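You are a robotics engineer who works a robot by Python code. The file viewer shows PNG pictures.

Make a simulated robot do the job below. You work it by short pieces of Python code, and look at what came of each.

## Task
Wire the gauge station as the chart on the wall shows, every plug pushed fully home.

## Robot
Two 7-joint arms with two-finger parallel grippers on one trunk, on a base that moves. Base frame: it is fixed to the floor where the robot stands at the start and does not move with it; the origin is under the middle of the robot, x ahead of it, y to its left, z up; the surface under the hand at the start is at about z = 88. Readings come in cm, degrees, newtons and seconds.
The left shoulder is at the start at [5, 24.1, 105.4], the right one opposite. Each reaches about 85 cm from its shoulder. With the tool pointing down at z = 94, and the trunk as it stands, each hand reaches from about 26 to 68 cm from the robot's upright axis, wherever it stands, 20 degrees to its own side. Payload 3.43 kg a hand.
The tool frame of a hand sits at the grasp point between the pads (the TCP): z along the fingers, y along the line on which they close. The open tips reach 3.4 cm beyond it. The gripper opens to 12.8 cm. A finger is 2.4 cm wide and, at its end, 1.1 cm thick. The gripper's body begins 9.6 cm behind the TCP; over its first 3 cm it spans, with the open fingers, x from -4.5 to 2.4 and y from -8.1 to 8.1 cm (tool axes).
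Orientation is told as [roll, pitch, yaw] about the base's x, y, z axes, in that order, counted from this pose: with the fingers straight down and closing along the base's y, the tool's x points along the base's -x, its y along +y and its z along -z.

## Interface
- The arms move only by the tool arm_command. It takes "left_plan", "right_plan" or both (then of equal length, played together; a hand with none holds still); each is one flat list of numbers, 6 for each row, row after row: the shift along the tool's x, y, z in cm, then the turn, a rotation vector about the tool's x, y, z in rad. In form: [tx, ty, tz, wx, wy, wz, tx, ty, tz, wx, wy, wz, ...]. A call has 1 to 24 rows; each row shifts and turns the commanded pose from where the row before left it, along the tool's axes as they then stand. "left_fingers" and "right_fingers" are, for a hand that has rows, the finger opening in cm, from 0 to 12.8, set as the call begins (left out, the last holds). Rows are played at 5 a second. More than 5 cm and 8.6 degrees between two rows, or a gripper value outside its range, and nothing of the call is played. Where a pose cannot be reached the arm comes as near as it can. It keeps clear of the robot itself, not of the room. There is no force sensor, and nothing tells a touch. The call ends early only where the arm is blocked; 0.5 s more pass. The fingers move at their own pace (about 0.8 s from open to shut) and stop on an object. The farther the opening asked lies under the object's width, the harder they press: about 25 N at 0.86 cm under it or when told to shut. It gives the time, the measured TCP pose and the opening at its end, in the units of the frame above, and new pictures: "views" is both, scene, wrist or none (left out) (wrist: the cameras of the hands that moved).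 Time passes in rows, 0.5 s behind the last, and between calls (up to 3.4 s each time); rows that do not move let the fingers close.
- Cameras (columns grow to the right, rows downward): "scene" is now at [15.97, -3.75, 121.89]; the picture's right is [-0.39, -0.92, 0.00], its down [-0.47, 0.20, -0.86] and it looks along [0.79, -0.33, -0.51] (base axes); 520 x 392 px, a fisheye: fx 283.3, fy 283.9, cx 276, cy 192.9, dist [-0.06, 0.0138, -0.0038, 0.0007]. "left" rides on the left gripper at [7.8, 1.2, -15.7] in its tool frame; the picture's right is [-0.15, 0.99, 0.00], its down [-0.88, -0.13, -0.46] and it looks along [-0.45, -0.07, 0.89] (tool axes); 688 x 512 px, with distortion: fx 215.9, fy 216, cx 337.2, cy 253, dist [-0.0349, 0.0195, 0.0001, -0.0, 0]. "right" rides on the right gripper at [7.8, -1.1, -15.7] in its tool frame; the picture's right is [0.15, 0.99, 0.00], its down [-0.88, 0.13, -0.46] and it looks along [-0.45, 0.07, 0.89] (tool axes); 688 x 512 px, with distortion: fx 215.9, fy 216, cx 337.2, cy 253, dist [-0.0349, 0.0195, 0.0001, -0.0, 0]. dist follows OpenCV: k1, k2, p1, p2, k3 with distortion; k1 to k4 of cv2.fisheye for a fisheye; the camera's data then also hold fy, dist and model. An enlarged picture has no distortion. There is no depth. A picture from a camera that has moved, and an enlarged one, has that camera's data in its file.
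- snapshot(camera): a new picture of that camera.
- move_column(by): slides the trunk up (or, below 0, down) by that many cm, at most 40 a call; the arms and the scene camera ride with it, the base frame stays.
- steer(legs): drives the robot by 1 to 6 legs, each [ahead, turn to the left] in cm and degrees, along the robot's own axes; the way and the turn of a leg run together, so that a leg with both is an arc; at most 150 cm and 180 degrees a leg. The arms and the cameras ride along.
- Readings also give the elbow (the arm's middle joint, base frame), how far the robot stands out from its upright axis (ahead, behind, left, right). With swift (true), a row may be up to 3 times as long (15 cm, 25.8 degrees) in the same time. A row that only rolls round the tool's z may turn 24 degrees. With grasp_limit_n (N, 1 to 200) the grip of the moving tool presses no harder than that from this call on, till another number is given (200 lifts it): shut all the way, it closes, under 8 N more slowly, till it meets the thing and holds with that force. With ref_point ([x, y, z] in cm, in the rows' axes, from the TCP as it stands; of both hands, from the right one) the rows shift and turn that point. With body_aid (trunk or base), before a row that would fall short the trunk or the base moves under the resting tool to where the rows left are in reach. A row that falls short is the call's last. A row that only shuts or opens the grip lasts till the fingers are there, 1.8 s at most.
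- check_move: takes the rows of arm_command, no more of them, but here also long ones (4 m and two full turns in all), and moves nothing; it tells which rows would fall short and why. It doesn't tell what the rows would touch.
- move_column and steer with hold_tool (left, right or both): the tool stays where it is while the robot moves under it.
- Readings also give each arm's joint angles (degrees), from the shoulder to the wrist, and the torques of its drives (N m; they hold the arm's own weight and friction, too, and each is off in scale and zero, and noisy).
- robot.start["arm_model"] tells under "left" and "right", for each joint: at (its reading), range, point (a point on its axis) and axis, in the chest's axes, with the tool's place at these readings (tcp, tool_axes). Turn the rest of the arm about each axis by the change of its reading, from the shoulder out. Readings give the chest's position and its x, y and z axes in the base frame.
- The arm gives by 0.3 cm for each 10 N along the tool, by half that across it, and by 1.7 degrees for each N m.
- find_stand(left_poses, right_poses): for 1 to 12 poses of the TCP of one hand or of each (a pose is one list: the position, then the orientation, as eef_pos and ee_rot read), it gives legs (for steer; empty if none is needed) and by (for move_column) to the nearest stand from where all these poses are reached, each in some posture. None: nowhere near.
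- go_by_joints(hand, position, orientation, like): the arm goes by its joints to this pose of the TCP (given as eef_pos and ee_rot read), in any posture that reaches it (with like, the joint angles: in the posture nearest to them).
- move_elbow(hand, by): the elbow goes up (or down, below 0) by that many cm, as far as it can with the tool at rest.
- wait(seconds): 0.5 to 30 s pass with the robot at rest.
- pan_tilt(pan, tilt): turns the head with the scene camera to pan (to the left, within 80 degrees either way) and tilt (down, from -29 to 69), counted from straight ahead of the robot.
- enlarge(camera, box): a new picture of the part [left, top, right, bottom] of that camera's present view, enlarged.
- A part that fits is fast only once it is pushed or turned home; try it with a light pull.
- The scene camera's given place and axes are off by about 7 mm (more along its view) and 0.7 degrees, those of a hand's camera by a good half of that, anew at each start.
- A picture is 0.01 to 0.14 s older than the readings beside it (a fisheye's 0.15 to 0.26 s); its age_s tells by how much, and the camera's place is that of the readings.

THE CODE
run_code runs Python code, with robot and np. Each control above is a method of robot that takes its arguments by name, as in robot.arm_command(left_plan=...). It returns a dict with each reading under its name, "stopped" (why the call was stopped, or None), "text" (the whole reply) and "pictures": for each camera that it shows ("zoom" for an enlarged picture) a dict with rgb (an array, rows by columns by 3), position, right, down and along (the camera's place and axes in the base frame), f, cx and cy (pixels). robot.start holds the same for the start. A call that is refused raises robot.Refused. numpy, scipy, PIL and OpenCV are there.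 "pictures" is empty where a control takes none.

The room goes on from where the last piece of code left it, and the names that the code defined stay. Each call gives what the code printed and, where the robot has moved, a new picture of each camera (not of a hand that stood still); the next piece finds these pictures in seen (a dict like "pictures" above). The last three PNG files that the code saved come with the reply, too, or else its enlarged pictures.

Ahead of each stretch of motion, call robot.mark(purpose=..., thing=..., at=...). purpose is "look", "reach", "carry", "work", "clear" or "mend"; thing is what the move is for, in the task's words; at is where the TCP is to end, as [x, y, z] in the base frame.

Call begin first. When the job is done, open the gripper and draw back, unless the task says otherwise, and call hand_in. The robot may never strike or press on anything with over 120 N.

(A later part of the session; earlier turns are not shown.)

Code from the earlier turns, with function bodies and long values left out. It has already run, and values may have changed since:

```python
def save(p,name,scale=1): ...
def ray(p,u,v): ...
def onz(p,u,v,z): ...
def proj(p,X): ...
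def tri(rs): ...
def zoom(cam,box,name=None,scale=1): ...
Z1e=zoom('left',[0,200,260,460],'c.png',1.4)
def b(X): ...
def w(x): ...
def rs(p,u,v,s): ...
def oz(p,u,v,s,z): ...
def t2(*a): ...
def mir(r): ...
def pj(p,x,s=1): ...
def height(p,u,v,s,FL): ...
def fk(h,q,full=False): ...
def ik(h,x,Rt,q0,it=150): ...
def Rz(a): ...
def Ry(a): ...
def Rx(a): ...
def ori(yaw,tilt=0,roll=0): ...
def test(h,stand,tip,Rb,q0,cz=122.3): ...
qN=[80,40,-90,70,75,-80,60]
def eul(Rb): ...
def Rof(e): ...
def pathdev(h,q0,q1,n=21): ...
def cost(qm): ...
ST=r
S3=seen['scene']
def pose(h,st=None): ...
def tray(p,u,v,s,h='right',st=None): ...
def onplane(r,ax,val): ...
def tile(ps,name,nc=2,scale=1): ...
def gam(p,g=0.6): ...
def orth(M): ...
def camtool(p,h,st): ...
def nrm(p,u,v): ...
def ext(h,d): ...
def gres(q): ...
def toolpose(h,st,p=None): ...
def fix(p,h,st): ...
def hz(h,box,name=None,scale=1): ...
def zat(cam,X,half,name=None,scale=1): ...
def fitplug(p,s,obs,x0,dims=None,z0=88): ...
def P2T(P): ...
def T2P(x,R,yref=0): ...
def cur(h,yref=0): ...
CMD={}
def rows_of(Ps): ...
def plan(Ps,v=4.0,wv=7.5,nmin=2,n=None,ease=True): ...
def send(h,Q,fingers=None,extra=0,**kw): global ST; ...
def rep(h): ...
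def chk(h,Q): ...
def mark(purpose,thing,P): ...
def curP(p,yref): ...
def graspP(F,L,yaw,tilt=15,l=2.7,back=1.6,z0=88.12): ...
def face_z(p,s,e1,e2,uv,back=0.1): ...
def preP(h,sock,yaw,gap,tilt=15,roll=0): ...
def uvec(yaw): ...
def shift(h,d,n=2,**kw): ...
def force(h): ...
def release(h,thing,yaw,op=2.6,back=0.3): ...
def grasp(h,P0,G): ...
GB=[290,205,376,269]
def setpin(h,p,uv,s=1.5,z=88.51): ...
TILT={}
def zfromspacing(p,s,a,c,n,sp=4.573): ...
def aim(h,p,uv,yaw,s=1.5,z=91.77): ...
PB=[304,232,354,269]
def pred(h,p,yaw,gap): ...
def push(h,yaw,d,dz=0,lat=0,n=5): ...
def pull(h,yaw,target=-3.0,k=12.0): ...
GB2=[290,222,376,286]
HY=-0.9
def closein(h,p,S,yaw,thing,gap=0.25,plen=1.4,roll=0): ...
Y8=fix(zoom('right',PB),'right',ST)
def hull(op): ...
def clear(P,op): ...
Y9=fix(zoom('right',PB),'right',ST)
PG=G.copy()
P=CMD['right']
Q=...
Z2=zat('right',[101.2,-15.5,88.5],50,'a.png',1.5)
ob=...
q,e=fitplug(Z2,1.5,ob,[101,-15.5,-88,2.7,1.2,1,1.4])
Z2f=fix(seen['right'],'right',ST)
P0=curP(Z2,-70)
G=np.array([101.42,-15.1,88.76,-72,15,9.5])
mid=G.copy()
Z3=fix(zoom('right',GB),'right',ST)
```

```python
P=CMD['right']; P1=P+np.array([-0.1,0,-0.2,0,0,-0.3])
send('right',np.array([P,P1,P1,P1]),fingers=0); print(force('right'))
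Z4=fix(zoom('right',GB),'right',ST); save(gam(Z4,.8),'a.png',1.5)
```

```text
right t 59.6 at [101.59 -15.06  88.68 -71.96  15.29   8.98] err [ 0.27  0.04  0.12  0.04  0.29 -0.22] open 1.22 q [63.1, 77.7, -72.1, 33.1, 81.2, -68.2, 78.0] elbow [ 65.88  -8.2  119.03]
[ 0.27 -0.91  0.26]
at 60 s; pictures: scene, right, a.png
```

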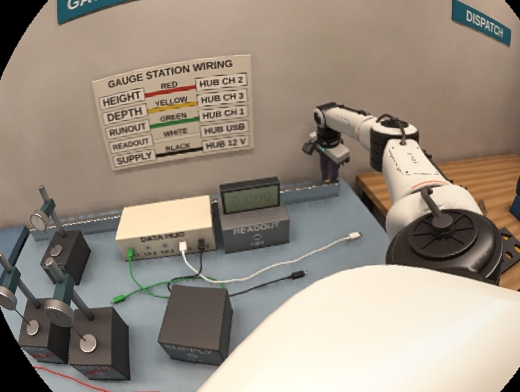

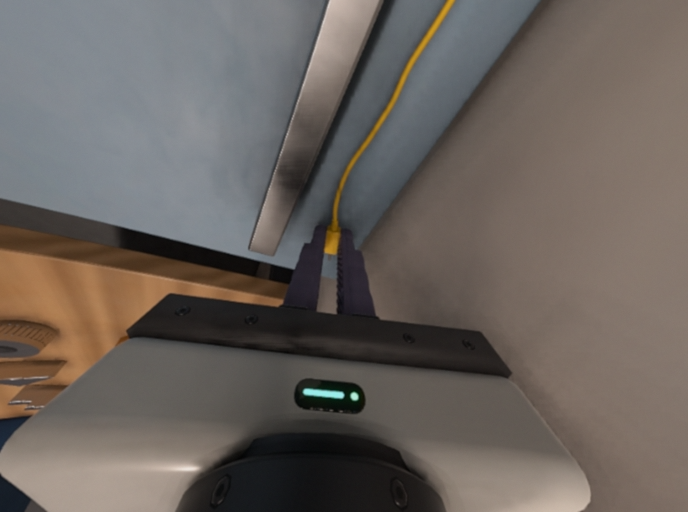

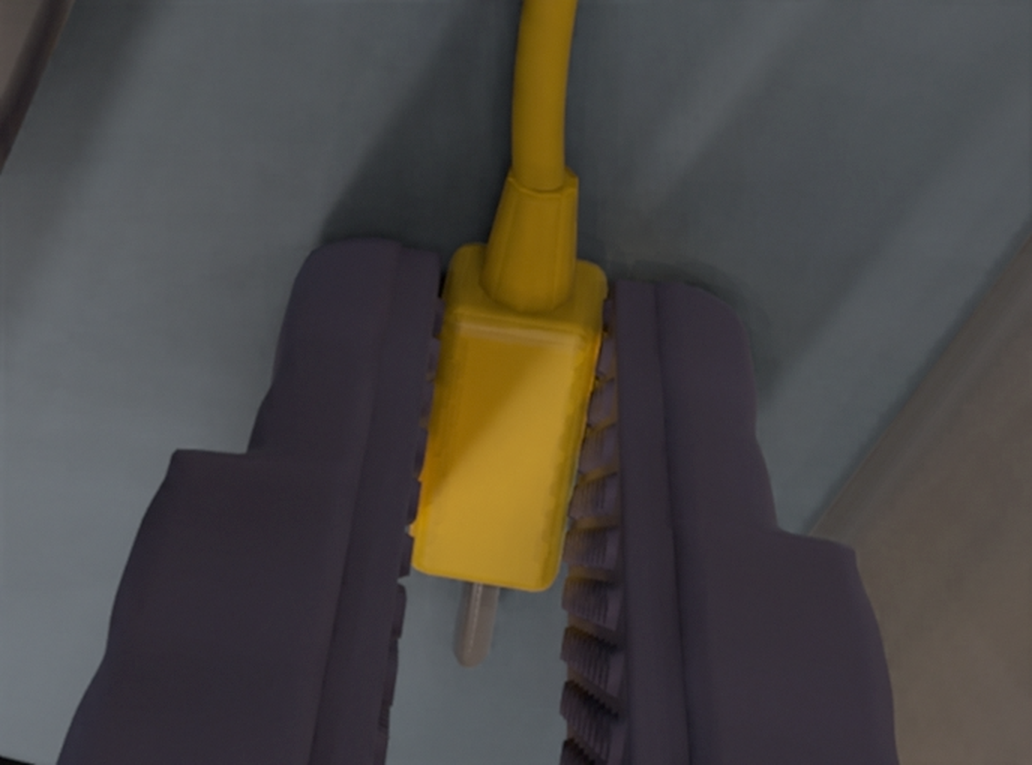

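```python
setpin('right',Z4,(470,661),z=88.58)
import time
JOB={'right':{'CH3':((80,36,91.7),0,15,0),'blk2':((67,5.5,88.5),-90,15,0),'SUP':((47.5,32,91.7),-13,15,0),'wh2':((76,-11,88.5),-90,15,0),'RO':((78.5,13.5,91.7),0,15,0),'yel1':((52,0,88.5),-110,15,0),'DEP':((44,50,91.7),3,15,0)},
'left':{'grn1':((70.5,49,88.5),95,15,0),'RUN':((73.5,66.9,91.7),-6,10,-28),'red1':((49.3,79.6,88.5),88,15,0),'HEI':((46.7,66,91.7),3,15,0),'red2':((42.8,22,88.5),-95,15,0),'CH2':((81,40.6,91.7),0,15,0)}}
def evalstand(st,show=False):
    out={}
    for h in JOB:
        for n,(tip,y,t,r) in JOB[h].items():
            F,L,hd=st; Rb=ori(y,t,r); x=np.array(tip,float)-Rb[:,2]*3.4
            q,e,mg=ik(h,Rz(-hd)@(x-np.array([F,L,122.3])),Rz(-hd)@Rb,qN,it=50); out[n]=round(mg if e<.3 else -e)
    return out
t0=time.time()
for st in [(8,32,0),(10,32,0),(12,32,0),(14,32,0),(16,32,0),(10,36,0),(13,36,0),(10,28,10),(13,28,10),(13,32,10),(13,36,-8),(10,30,15)]: print(st,evalstand(st))
print(time.time()-t0)
```

```text
pin in tool [-3.01  0.07  4.36] tilt 15.216209457880105
(8, 32, 0) {'CH3': -5, 'blk2': 24, 'SUP': 27, 'wh2': -3, 'RO': 36, 'yel1': 12, 'DEP': 4, 'grn1': 22, 'RUN': -1, 'red1': 28, 'HEI': 12, 'red2': 32, 'CH2': -2}
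(10, 32, 0) {'CH3': -3, 'blk2': 23, 'SUP': 27, 'wh2': -1, 'RO': 40, 'yel1': 9, 'DEP': 3, 'grn1': 22, 'RUN': 23, 'red1': 28, 'HEI': 9, 'red2': 32, 'CH2': 6}
(12, 32, 0) {'CH3': -2, 'blk2': 23, 'SUP': 26, 'wh2': 19, 'RO': 39, 'yel1': 7, 'DEP': 2, 'grn1': 21, 'RUN': 32, 'red1': 29, 'HEI': 5, 'red2': 32, 'CH2': 25}
(14, 32, 0) {'CH3': 2, 'blk2': 22, 'SUP': 24, 'wh2': 30, 'RO': 39, 'yel1': 5, 'DEP': 1, 'grn1': 21, 'RUN': 34, 'red1': 27, 'HEI': 1, 'red2': 31, 'CH2': 31}
(16, 32, 0) {'CH3': 12, 'blk2': 22, 'SUP': 21, 'wh2': 29, 'RO': 38, 'yel1': 3, 'DEP': 0, 'grn1': 20, 'RUN': 36, 'red1': 23, 'HEI': -2, 'red2': 29, 'CH2': 35}
(10, 36, 0) {'CH3': -1, 'blk2': 24, 'SUP': 24, 'wh2': -2, 'RO': 41, 'yel1': 15, 'DEP': 10, 'grn1': 22, 'RUN': 34, 'red1': 26, 'HEI': 6, 'red2': 24, 'CH2': -1}
(13, 36, 0) {'CH3': 13, 'blk2': 23, 'SUP': 19, 'wh2': 20, 'RO': 40, 'yel1': 12, 'DEP': 8, 'grn1': 21, 'RUN': 37, 'red1': 25, 'HEI': 0, 'red2': 24, 'CH2': 21}
(10, 28, 10) {'CH3': -1, 'blk2': 22, 'SUP': 25, 'wh2': 29, 'RO': 39, 'yel1': 0, 'DEP': 6, 'grn1': -1, 'RUN': -3, 'red1': 29, 'HEI': 20, 'red2': 28, 'CH2': -3}
(13, 28, 10) {'CH3': 18, 'blk2': 21, 'SUP': 24, 'wh2': 28, 'RO': 38, 'yel1': -1, 'DEP': 4, 'grn1': 22, 'RUN': -1, 'red1': 29, 'HEI': 14, 'red2': 29, 'CH2': 0}
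(13, 32, 10) {'CH3': 28, 'blk2': 22, 'SUP': 18, 'wh2': 29, 'RO': 39, 'yel1': 3, 'DEP': 11, 'grn1': 15, 'RUN': 6, 'red1': 27, 'HEI': 11, 'red2': 21, 'CH2': -1}
(13, 36, -8) {'CH3': -6, 'blk2': 24, 'SUP': 25, 'wh2': -2, 'RO': 37, 'yel1': 15, 'DEP': 2, 'grn1': 20, 'RUN': 40, 'red1': 19, 'HEI': -4, 'red2': 32, 'CH2': 38}
(10, 30, 15) {'CH3': 28, 'blk2': 22, 'SUP': 21, 'wh2': 29, 'RO': 39, 'yel1': 2, 'DEP': 14, 'grn1': -2, 'RUN': -4, 'red1': 28, 'HEI': 23, 'red2': 19, 'CH2': -6}
7.5850982666015625
at 60 s; pictures: none, as the robot has not moved
```

```python
P0=curP(Z4,-70)
Q=plan([P0,[100.2,-14.3,93.5,-72,15,9],[96,-12,105,-62,26,6],[94,-9,121,-45,45,0],[93,-7,134,-32,58,0]],v=3.2,wv=7); chk('right',Q)
mark('carry','yellow cable out of the channel',Q[-1]); send('right',Q)
save(seen['scene'],'a.png',2) if False else None
S5=robot.snapshot(camera='scene')['pictures']['scene']; save(S5,'a.png',2)
```

```text
16 rows: every row is in reach
right t 64.5 at [ 92.77  -7.33 133.94 -31.87  57.7   -0.11] err [-0.23 -0.33 -0.06  0.13 -0.3  -0.11] open 1.22 q [25.4, 126.7, -8.8, 96.5, 70.1, -88.7, 71.9] elbow [ 52.96 -15.26 139.73]
at 65 s; pictures: scene, right, a.png
```

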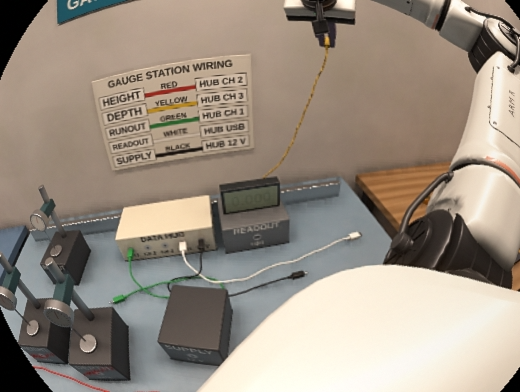

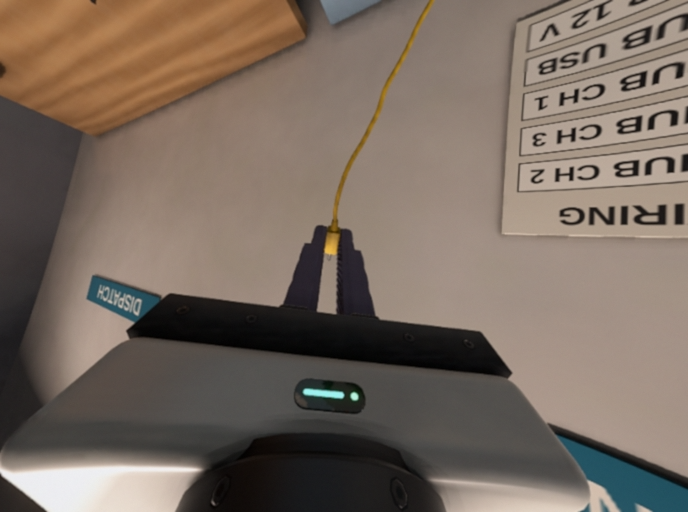

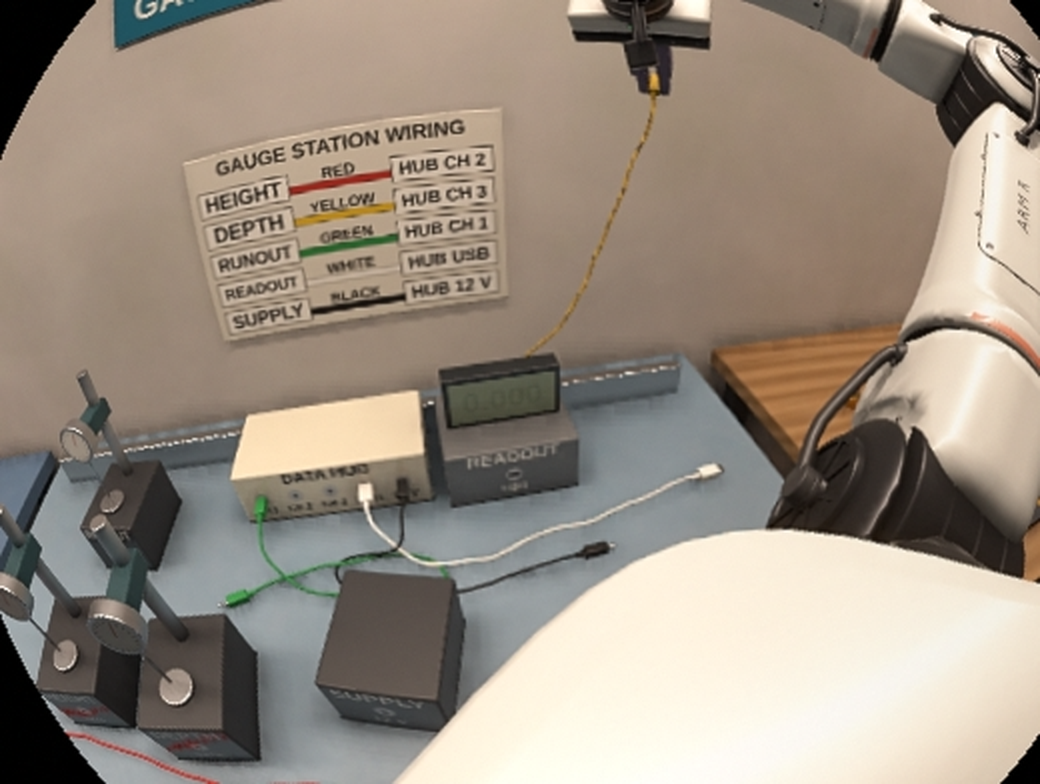

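```python
P0=CMD['right']
Q=plan([P0,[93,-8,144,-28,68,0],[91,-9,152,-26,76,0]],v=2.6,wv=6); chk('right',Q)
mark('carry','yellow cable out of the channel',Q[-1]); send('right',Q)
S5=robot.snapshot(camera='scene')['pictures']['scene']; save(S5,'a.png',2)
Zy=zoom('scene',[260,110,370,220],'b.png',1.5)
```

```text
8 rows: every row is in reach
right t 66.7 at [ 90.98  -9.1  151.83 -26.11  76.     0.12] err [-0.02 -0.1  -0.17 -0.11  0.    0.12] open 1.22 q [28.0, 133.3, 2.0, 88.3, 63.9, -83.4, 56.3] elbow [ 49.3  -15.22 142.12]
at 68 s; pictures: scene, right, a.png, b.png
```

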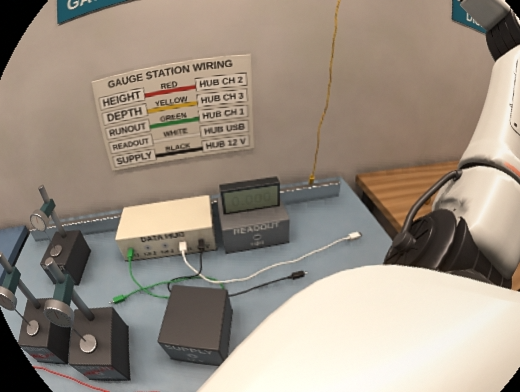

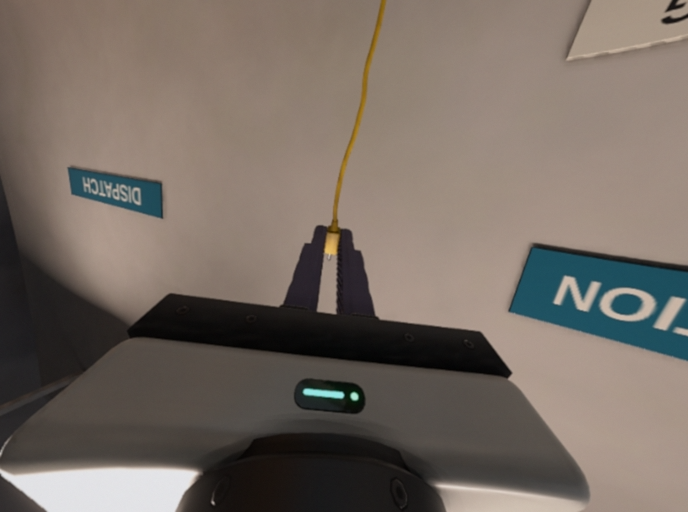

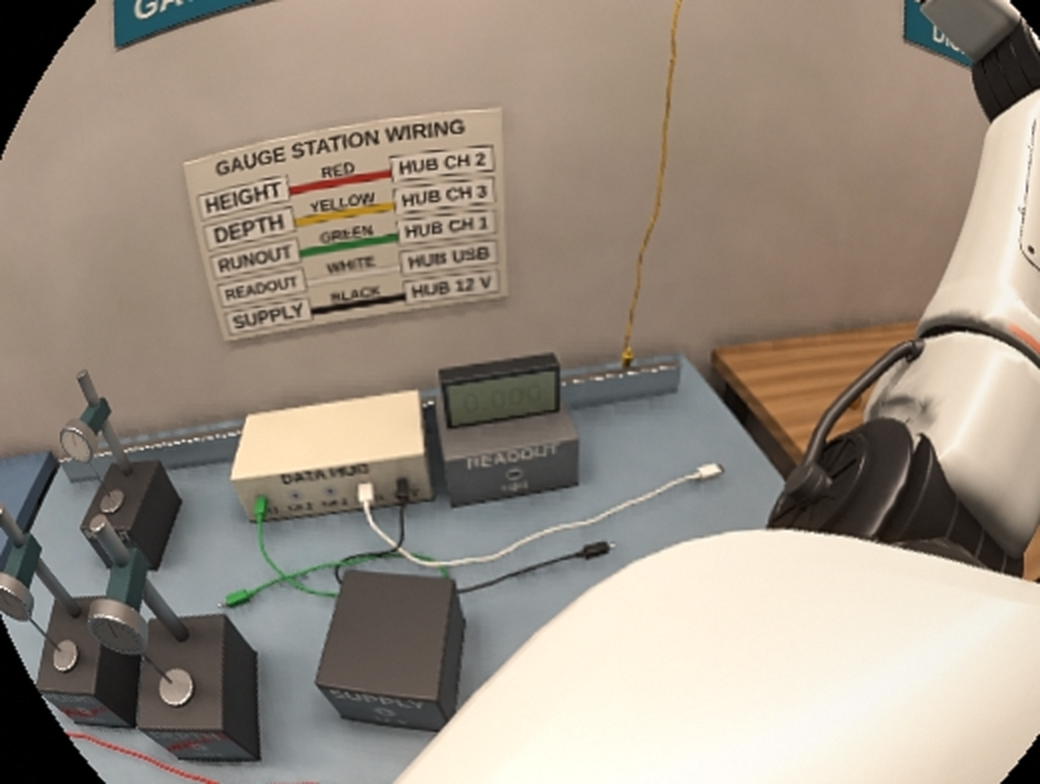

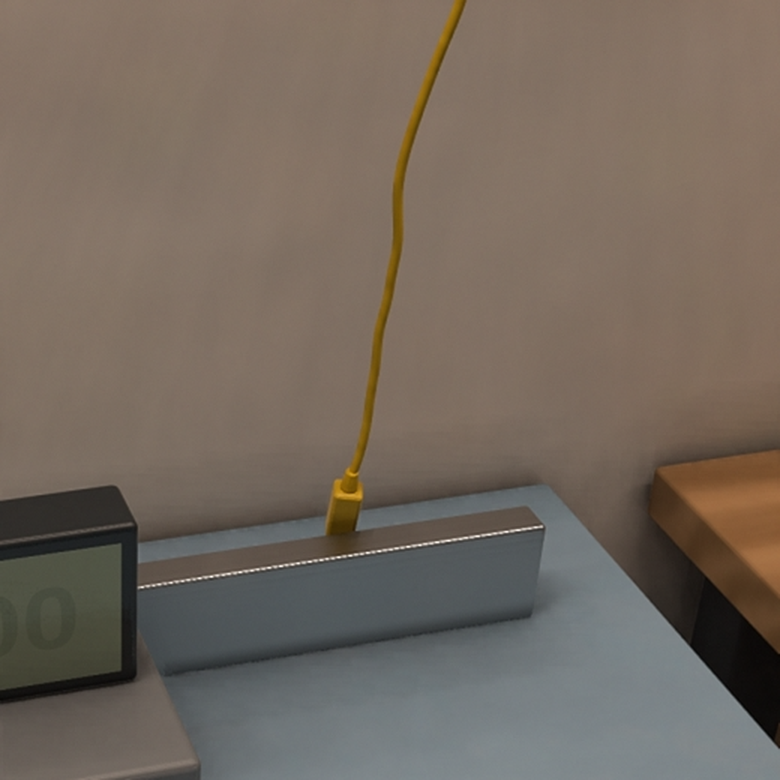

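```python
ch=b(ST['chest position']); hd=47.6+ST['robot x, y, heading'][2]
def ikP(h,P,q0,it=80):
    x,R=P2T(P); q,e,mg=ik(h,Rz(-hd)@(x-ch),Rz(-hd)@R,q0,it); el=Rz(hd)@fk(h,q,True)[2][3]+ch
    return q,e,mg,el
q0=np.array(ST['right_joint angles'])
for pos in [(70,-10,151),(64,-12,151),(60,-16,151)]:
  for yaw in (-40,-15,10,35):
    for tilt in (70,90,105):
        q,e,mg,el=ikP('right',[*pos,yaw,tilt,0],q0); print(pos,yaw,tilt,np.round(q),round(e,1),round(mg),np.round(el))
```

```text
(70, -10, 151) -40 70 [  41.  147.   10.  106.   80. -114.   65.] 0.0 0 [ 40. -16. 143.]
(70, -10, 151) -40 90 [  49.  143.    4.  127.   62. -111.   71.] 0.0 4 [ 40. -19. 140.]
(70, -10, 151) -40 105 [  56.  139.   -7.  140.   42. -110.   73.] 0.0 4 [ 41. -21. 137.]
(70, -10, 151) -15 70 [  58.  140.   10.  107.   87. -105.   44.] 0.0 7 [ 40. -21. 137.]
(70, -10, 151) -15 90 [ 76. 133.   1. 128.  71. -97.  48.] 0.0 14 [ 41. -24. 129.]
(70, -10, 151) -15 105 [ 95. 128. -16. 140.  53. -91.  46.] 0.0 4 [ 44. -24. 123.]
(70, -10, 151) 10 70 [ 70. 134.   6.  96. 101. -99.  20.] 0.0 13 [ 41. -23. 132.]
(70, -10, 151) 10 90 [ 96. 127.  -7. 116.  89. -88.  22.] 0.0 20 [ 44. -24. 123.]
(70, -10, 151) 10 105 [121. 124. -25. 128.  79. -80.  21.] 0.0 16 [ 48. -23. 115.]
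(70, -10, 151) 35 70 [  71.  131.    3.   78.  118. -100.   -5.] 0.0 15 [ 43. -23. 131.]
(70, -10, 151) 35 90 [101. 123. -11.  96. 110. -88.  -1.] 0.0 24 [ 46. -24. 121.]
(70, -10, 151) 35 105 [128. 122. -30. 108. 105. -78.  -1.] 0.0 25 [ 49. -22. 114.]
(64, -12, 151) -40 70 [  49.  147.   12.  110.   85. -115.   61.] 3.4 0 [ 38. -19. 141.]
(64, -12, 151) -40 90 [  58.  146.    8.  131.   69. -115.   65.] 0.0 0 [ 37. -21. 138.]
(64, -12, 151) -40 105 [  68.  142.   -1.  144.   51. -112.   65.] 0.3 0 [ 38. -23. 133.]
(64, -12, 151) -15 70 [  64.  144.   13.  107.   93. -110.   40.] 0.0 3 [ 37. -22. 135.]
(64, -12, 151) -15 90 [  81.  137.    8.  127.   80. -102.   42.] 0.0 10 [ 39. -24. 128.]
(64, -12, 151) -15 105 [ 99. 132.  -4. 140.  66. -95.  40.] 0.0 4 [ 42. -25. 121.]
(64, -12, 151) 10 70 [  73.  139.   10.   95.  106. -105.   18.] 0.0 8 [ 38. -24. 131.]
(64, -12, 151) 10 90 [ 96. 132.   2. 114.  96. -95.  20.] 0.0 15 [ 42. -25. 122.]
(64, -12, 151) 10 105 [118. 127. -11. 126.  88. -87.  19.] 0.0 18 [ 45. -23. 116.]
(64, -12, 151) 35 70 [  74.  136.    6.   77.  122. -106.   -5.] 0.0 9 [ 40. -24. 130.]
(64, -12, 151) 35 90 [100. 128.  -3.  94. 115. -95.   1.] 0.0 19 [ 44. -24. 121.]
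(64, -12, 151) 35 105 [124. 124. -17. 106. 110. -86.   2.] 0.0 23 [ 48. -22. 115.]
(60, -16, 151) -40 70 [  57.  147.   11.  110.   85. -115.   53.] 5.0 0 [ 36. -20. 138.]
(60, -16, 151) -40 90 [  69.  147.    9.  131.   70. -115.   54.] 0.0 0 [ 35. -23. 133.]
(60, -16, 151) -40 105 [  82.  141.    0.  144.   53. -110.   51.] 0.3 0 [ 37. -24. 128.]
(60, -16, 151) -15 70 [  70.  146.   14.  103.   94. -113.   32.] 0.0 1 [ 35. -23. 133.]
(60, -16, 151) -15 90 [  87.  139.   10.  123.   84. -104.   33.] 0.0 8 [ 37. -25. 126.]
(60, -16, 151) -15 105 [105. 133.   1. 135.  74. -97.  30.] 0.0 9 [ 41. -25. 119.]
(60, -16, 151) 10 70 [  76.  142.   12.   89.  108. -110.   11.] 0.0 5 [ 36. -24. 130.]
(60, -16, 151) 10 90 [ 96. 135.   7. 107. 101. -99.  14.] 0.0 12 [ 40. -25. 122.]
(60, -16, 151) 10 105 [116. 129.  -2. 118.  95. -92.  13.] 0.0 18 [ 44. -24. 116.]
(60, -16, 151) 35 70 [  74.  140.    7.   68.  124. -113.  -10.] 0.0 2 [ 38. -24. 131.]
(60, -16, 151) 35 90 [  97.  132.    3.   86.  119. -101.   -4.] 0.0 14 [ 41. -25. 122.]
(60, -16, 151) 35 105 [117. 126.  -6.  98. 114. -93.  -1.] 0.0 21 [ 45. -23. 116.]
at 68 s; pictures: none, as the robot has not moved
```

```python
P0=CMD['right']
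Q=plan([P0,[87.5,-9.5,157,-17,79,0],[73,-11.5,156.5,8,82,0],[61,-13,152.5,22,83,0]],v=2.2,wv=5); chk('right',Q)
mark('carry','yellow cable',Q[-1]); send('right',Q)
S5=robot.snapshot(camera='scene')['pictures']['scene']; save(S5,'a.png',2)
```

```text
17 rows: every row is in reach
right t 71.9 at [ 60.89 -13.37 152.43  22.3   83.2   -0.06] err [-0.11 -0.37 -0.07  0.3   0.2  -0.06] open 1.22 q [84.8, 129.8, 15.1, 93.6, 106.7, -105.8, 9.8] elbow [ 41.9  -24.78 126.26]
at 73 s; pictures: scene, right, a.png
```

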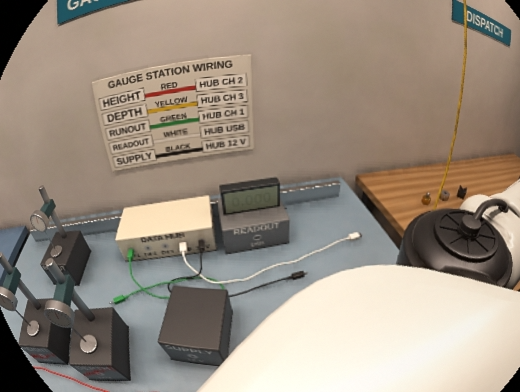

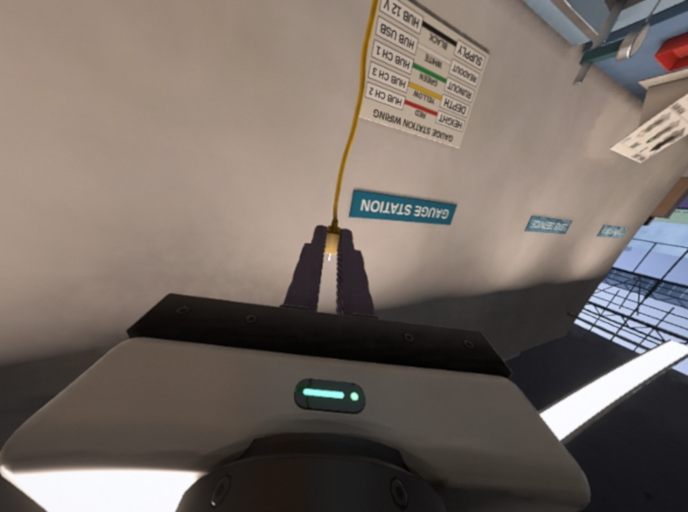

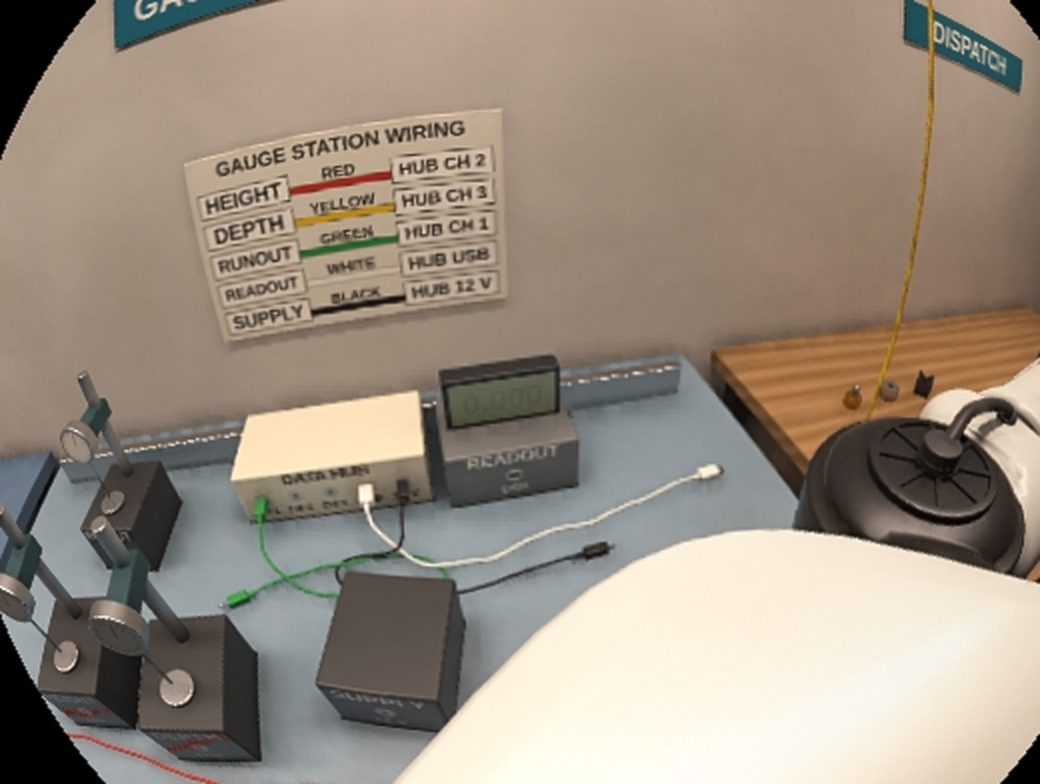

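```python
L5=fix(robot.snapshot(camera='left')['pictures']['left'],'left',ST); print(pj(L5,[[61,-13,90],[61,-13,110]]))
Zl=hz('left',[0,70,200,270],'a.png',1.5)
```

```text
[[ -130.24    60.93]
 [-2081.96  -440.62]]
at 77 s; pictures: a.png
```

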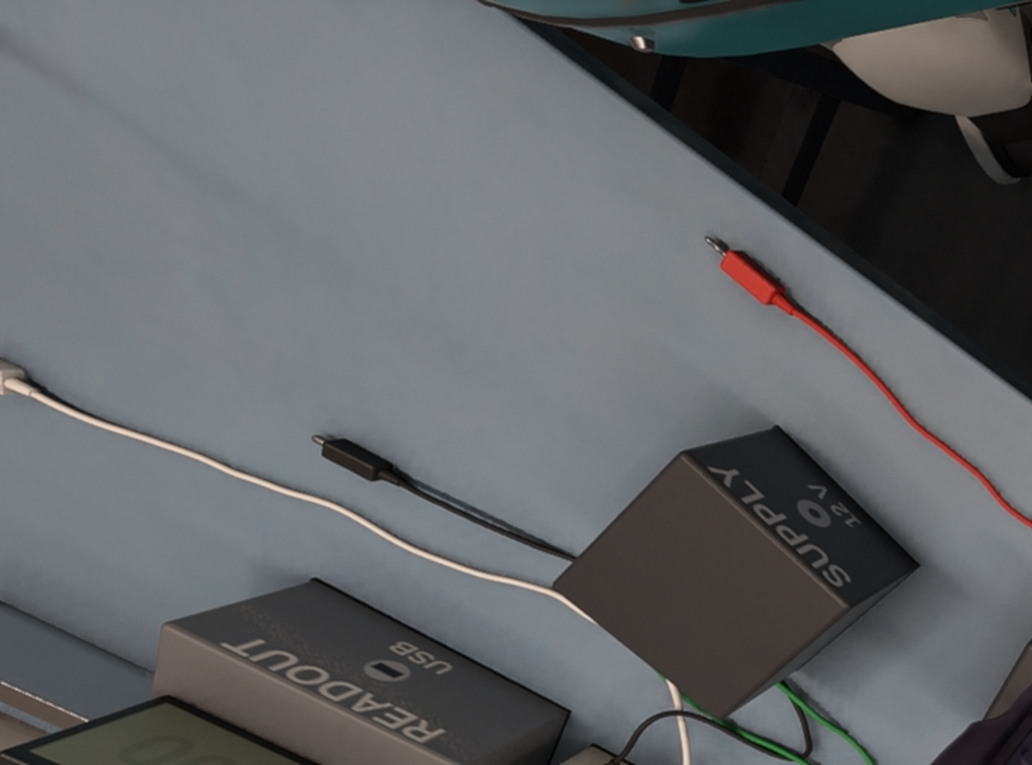

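```python
HY=-1.0
P0=CMD['right']; P1=preP('right',[81.6,36.05,91.8],HY,1.2,TILT['right']); print(P1)
Q=plan([P0,[61.5,-11,147.5,22,79,0],[64,-2,134,20,56,0],[67,11,118,12,33,0],[71,26,104.5,3,19,0],[76,35.6,97,HY,15,0],P1],v=4.0,wv=7)
q=np.array(ST['right_joint angles'])
for P in Q[::3]:
    q,e,mg,el=ikP('right',P,q); print(P,np.round(q),round(e,1),round(mg),np.round(el))
chk('right',Q)
```

```text
[77.24 36.06 91.94 -1.   15.22  0.  ]
[ 61.  -13.  152.5  22.   83.    0. ] [  86.  135.   10.   94.  111. -101.    9.] 0.0 12 [ 40. -25. 126.]
[ 62.16  -8.61 143.26  21.75  73.05   0.  ] [  97.  136.   -2.  111.  115. -103.   17.] 0.0 11 [ 39. -25. 122.]
[ 64.09  -1.65 133.52  19.88  55.26   0.  ] [  92.  136.  -11.  126.  118. -103.   31.] 0.0 11 [ 40. -25. 123.]
[ 65.72   5.48 124.28  15.75  41.3    0.  ] [ 78. 132. -15. 139. 116. -96.  51.] 0.0 5 [ 43. -24. 128.]
[ 67.52  13.17 115.79  10.65  30.38   0.  ] [ 44. 124.  -7. 143. 108. -85.  75.] 0.0 1 [ 51. -19. 136.]
[ 69.6   21.58 108.2    5.39  22.04   0.  ] [ -6. 121.  20. 134.  99. -78.  94.] 0.0 10 [ 60.  -9. 139.]
[ 72.84  30.46 101.72   0.98  16.87   0.  ] [-40. 131.  37. 115.  97. -71.  99.] 0.0 16 [ 65.   2. 138.]
[76.95 36.02 93.46 -1.   15.08  0.  ] [-58. 141.  38.  97.  97. -60.  98.] 0.0 6 [ 67.  10. 134.]
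22 rows: every row is in reach
at 81 s; pictures: scene
```

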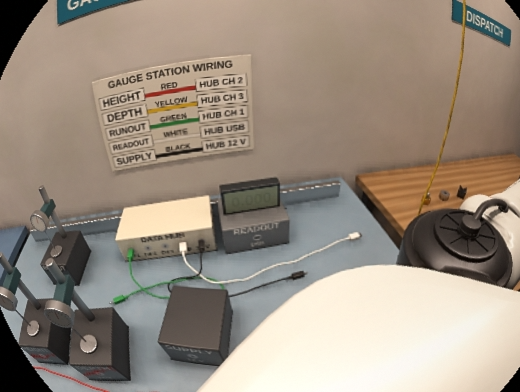

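```python
Q=plan([P0,[62,-11,147.5,20,78,0],[66,-5,134,12,54,0],[70,2,118,2,28,0],[71.5,7,109.5,-4,18,0]],v=4.0,wv=7)
q=np.array(ST['right_joint angles'])
for P in Q[::3]:
    q,e,mg,el=ikP('right',P,q); print(P,np.round(q),round(e,1),round(mg),np.round(el))
chk('right',Q)
mark('carry','yellow cable plug to hub CH 3',P1); send('right',Q)
Zl=hz('left',[0,70,200,270],'a.png',1.5)
```

```text
[ 61.  -13.  152.5  22.   83.    0. ] [  86.  135.   10.   94.  111. -101.    9.] 0.0 12 [ 40. -25. 126.]
[ 63.05  -9.32 143.6   17.96  72.1    0.  ] [  94.  136.   -2.  111.  112. -103.   18.] 0.0 11 [ 39. -25. 123.]
[ 66.04  -4.94 133.85  11.91  53.75   0.  ] [  89.  138.  -12.  124.  112. -104.   32.] 0.0 9 [ 39. -25. 125.]
[ 68.72  -0.64 123.66   5.66  36.44   0.  ] [ 79. 135. -25. 132. 110. -99.  48.] 0.0 12 [ 41. -24. 128.]
[ 70.79   4.29 113.86  -0.85  22.77   0.  ] [ 60. 128. -33. 134. 105. -89.  65.] 0.0 10 [ 47. -22. 133.]
14 rows: every row is in reach
right t 87.4 at [ 71.18   6.77 109.36  -3.7   17.8    0.  ] err [-0.32 -0.23 -0.14  0.3  -0.2   0.  ] open 1.22 q [57.0, 117.4, -36.2, 133.5, 99.9, -91.9, 74.4] elbow [ 52.11 -20.46 130.97]
at 88 s; pictures: scene, right, a.png
```

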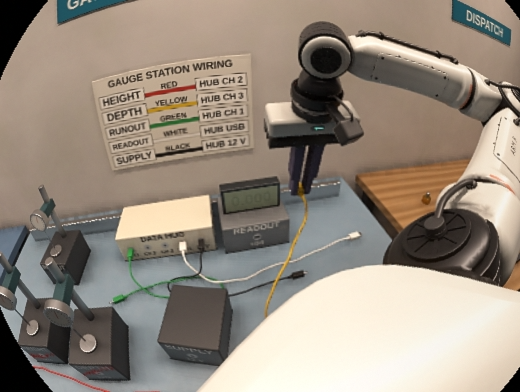

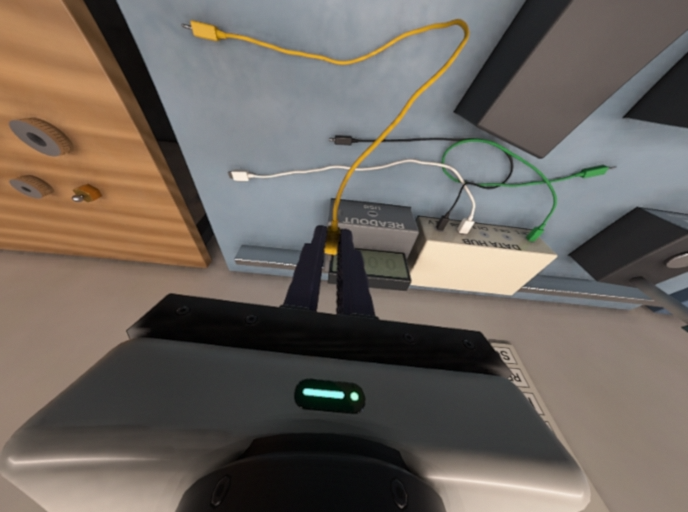

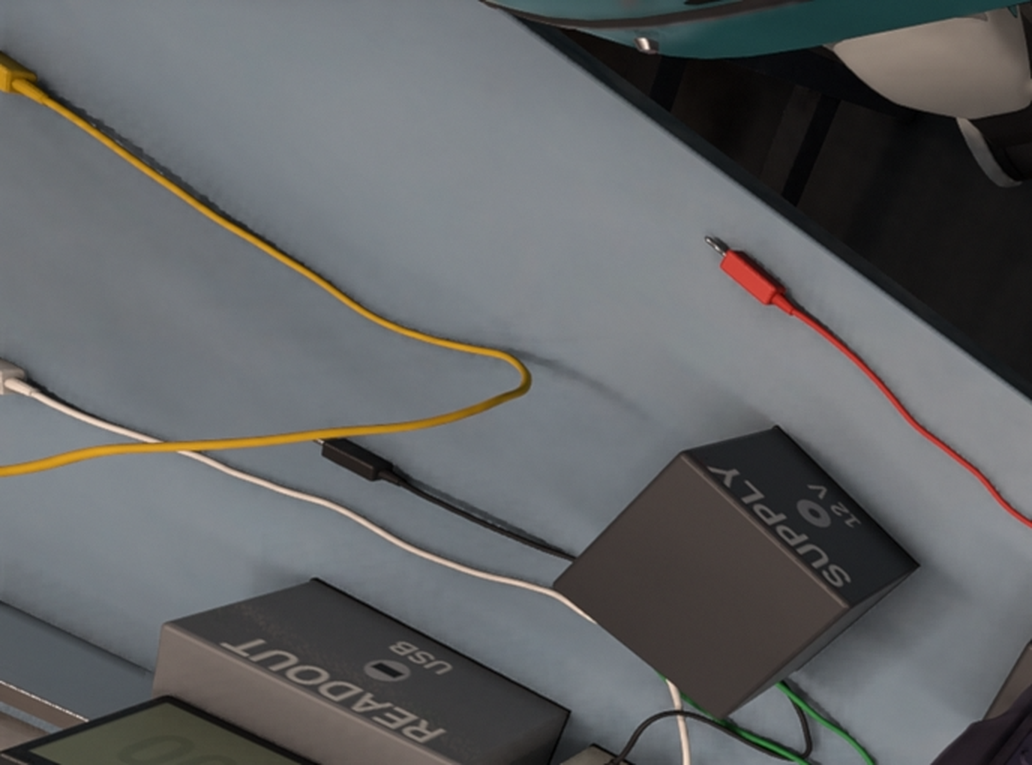

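```python
Q=plan([CMD['right'],[72.5,17,102.5,-3,16,0],[74.5,30,99,HY,15.2,0],[76.5,35.7,95.5,HY,15.2,0],P1],v=3.6,wv=7); chk('right',Q)
send('right',Q)
Z5=fix(zoom('right',GB2),'right',ST); save(gam(Z5,.7),'a.png',1.5)
Z5w=hz('right',[235,205,445,310],'b.png',2)
```

```text
12 rows: every row is in reach
right t 90.5 at [76.96 35.95 91.95 -0.82 15.2   0.29] err [-0.29 -0.1   0.01  0.18 -0.02  0.29] open 1.22 q [65.8, 48.5, -64.2, 96.8, 59.6, -98.7, 89.4] elbow [ 67.85   6.06 113.99]
at 90 s; pictures: scene, right, a.png, b.png
```

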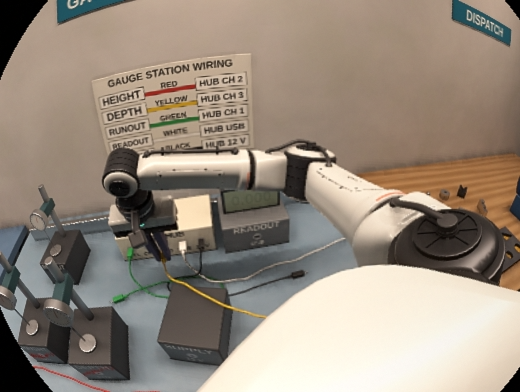

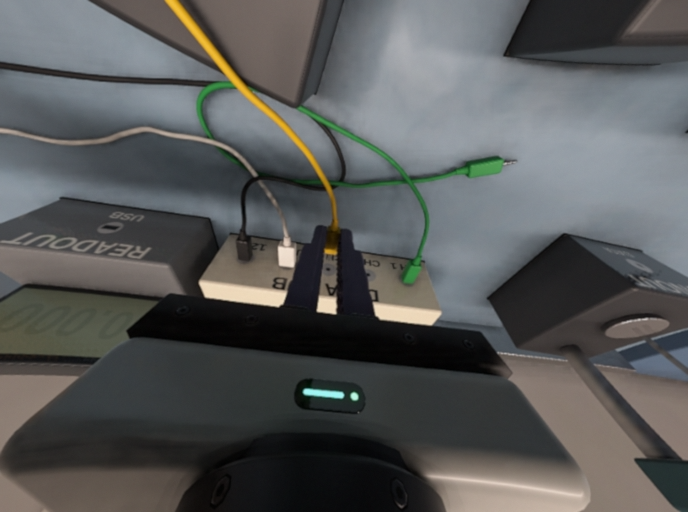

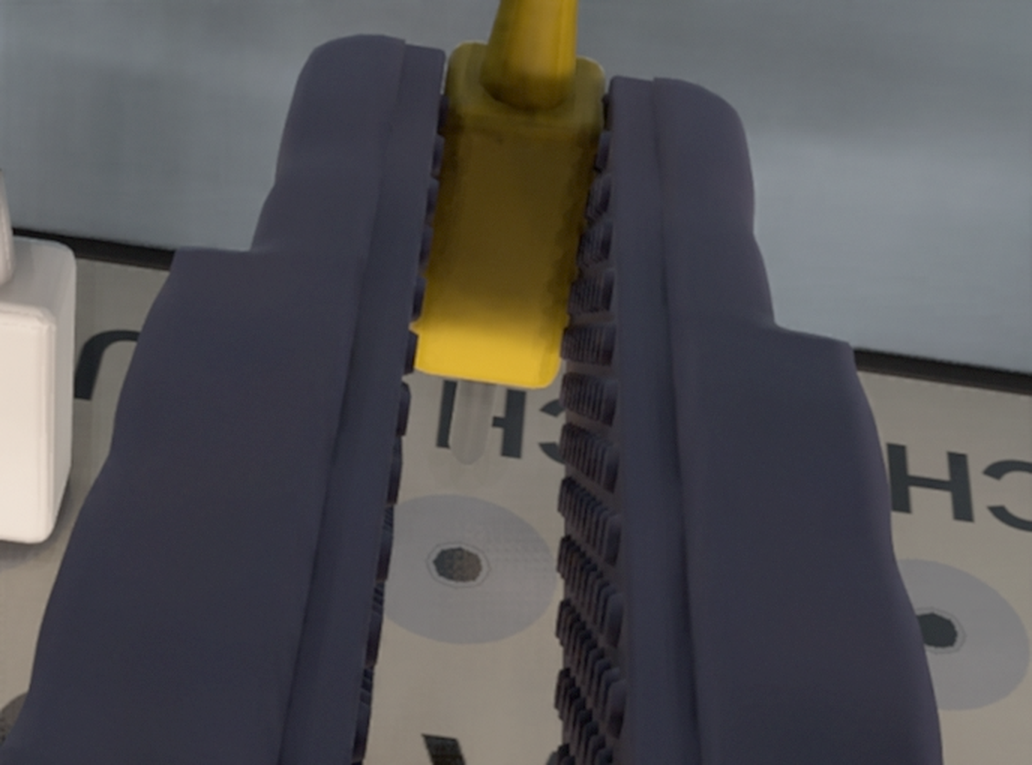

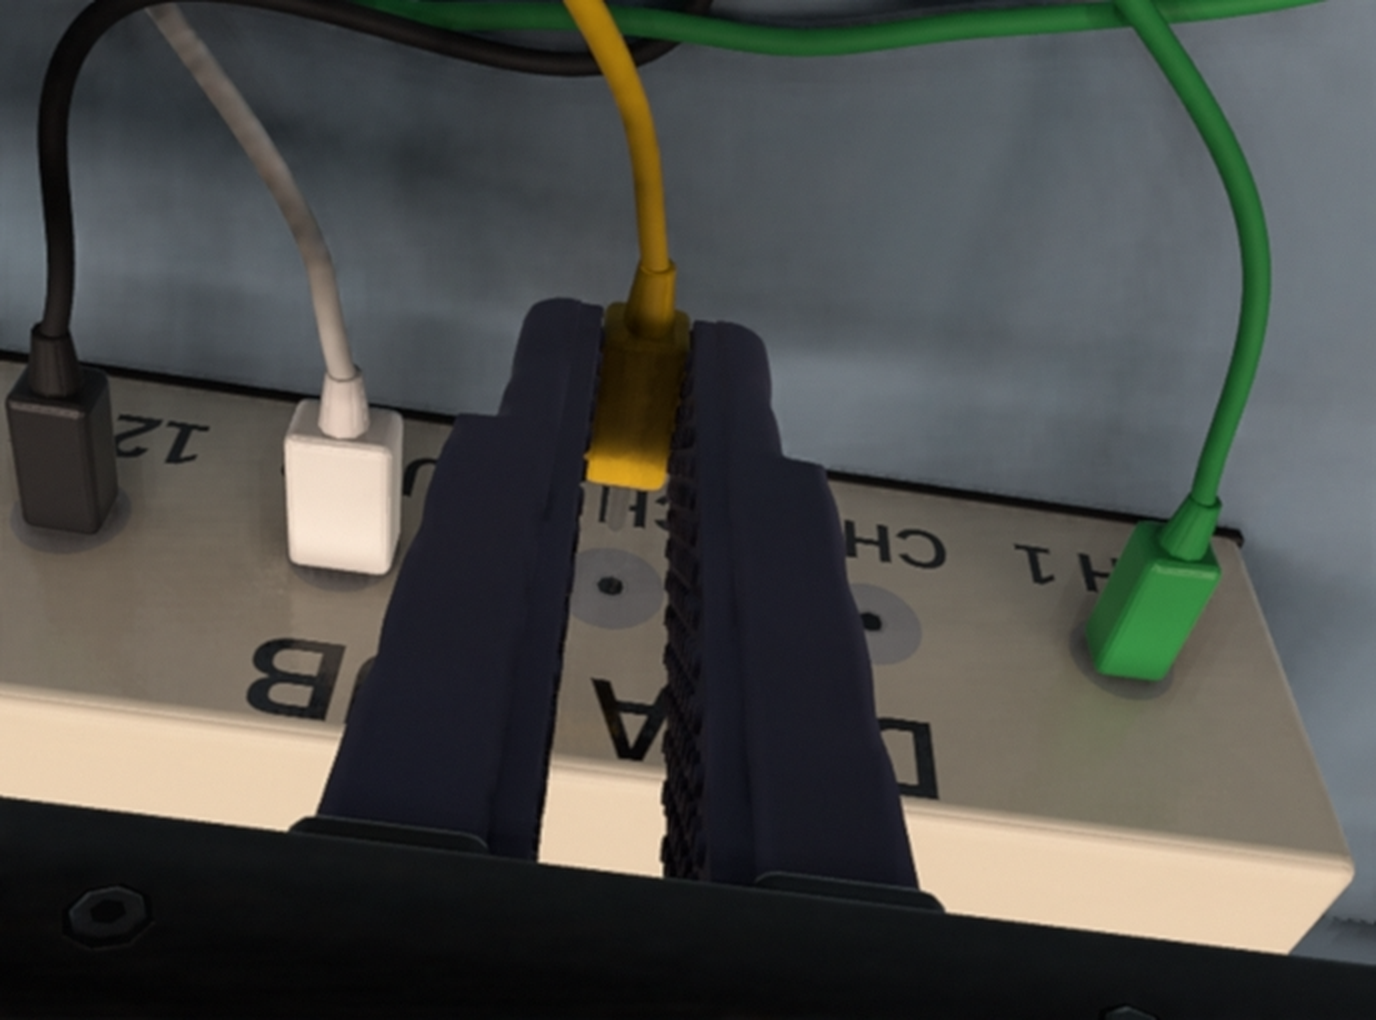

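```python
setpin('right',Z4,(468,661),z=88.68)
print(face_z(Z5w,2,(0,351),(1240,530),(611,586)))
a,c=oz(Z5w,0,351,2,88),oz(Z5w,1240,530,2,88); print('yaw',np.degrees(np.arctan2(-(c-a)[0],(c-a)[1])))
print(zfromspacing(Z5,1.5,(459,565),(935,630),1))
S=aim('right',Z5,(459,565),HY,z=91.8)
Z6=closein('right',Z5,S,HY,'yellow cable plug into hub CH 3',gap=0.3)
```

```text
pin in tool [-2.94  0.04  4.24] tilt 15.216209457880105
[81.74 36.09 91.74]
yaw -1.1939350862769778
91.82741251807644
socket [81.69 36.09 91.8 ] pin [80.13 36.03 91.95] gap 1.56 lat 0.09 dz -0.15 pose [77.07 36.03 91.99 -0.9  15.2   0.21]
right t 91.5 at [78.23 35.94 91.8  -0.85 15.   -0.19] err [-0.1  -0.17 -0.04  0.15 -0.22 -0.19] open 1.22 q [66.3, 48.0, -64.2, 93.6, 59.5, -98.1, 86.9] elbow [ 68.31   6.55 114.12]
pin px [[515.81 584.4 ]] arrives [[508.75 625.04]]
pose [78.38 36.05 91.88 -0.92 15.01 -0.22] target [78.33 36.11 91.84 -1.   15.22  0.  ]
at 91 s; pictures: scene, right, a.png
```

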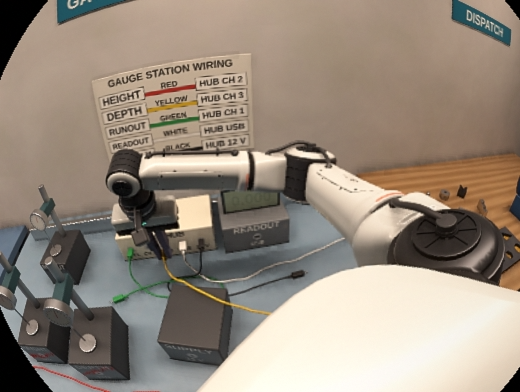

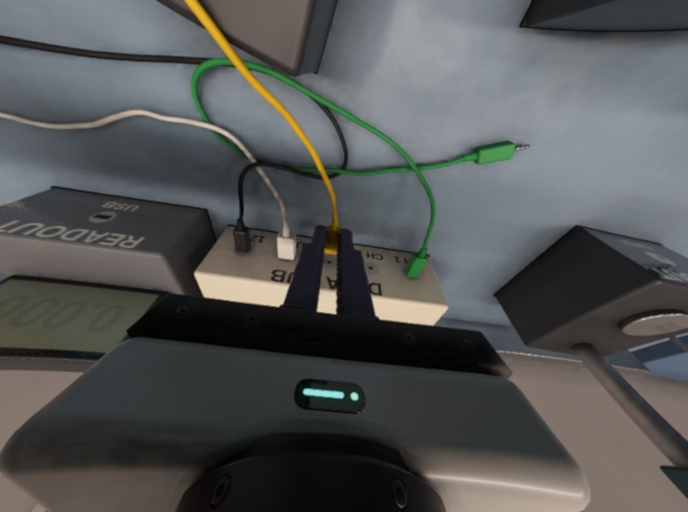

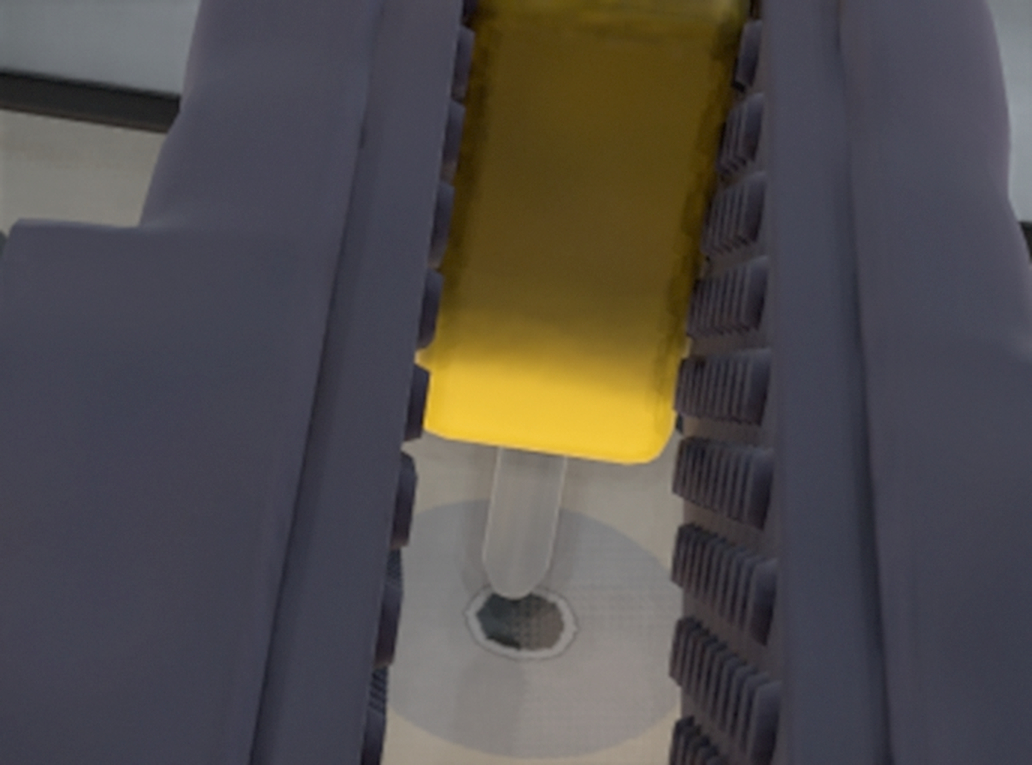

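```python
push('right',HY,2.6,dz=-0.02,lat=0.06)
Z7=fix(zoom('right',PB),'right',ST); save(gam(Z7,.7),'a.png',1.5)
```

```text
right t 92.7 at [79.96 36.14 91.83 -0.87 14.   -0.68] err [-0.97  0.01  0.02  0.13 -1.22 -0.68] open 1.22 q [67.6, 47.4, -65.0, 88.4, 60.7, -96.5, 83.0] elbow [ 68.59   6.72 114.45]
force [11.87  2.29  2.93]
at 93 s; pictures: scene, right, a.png
```

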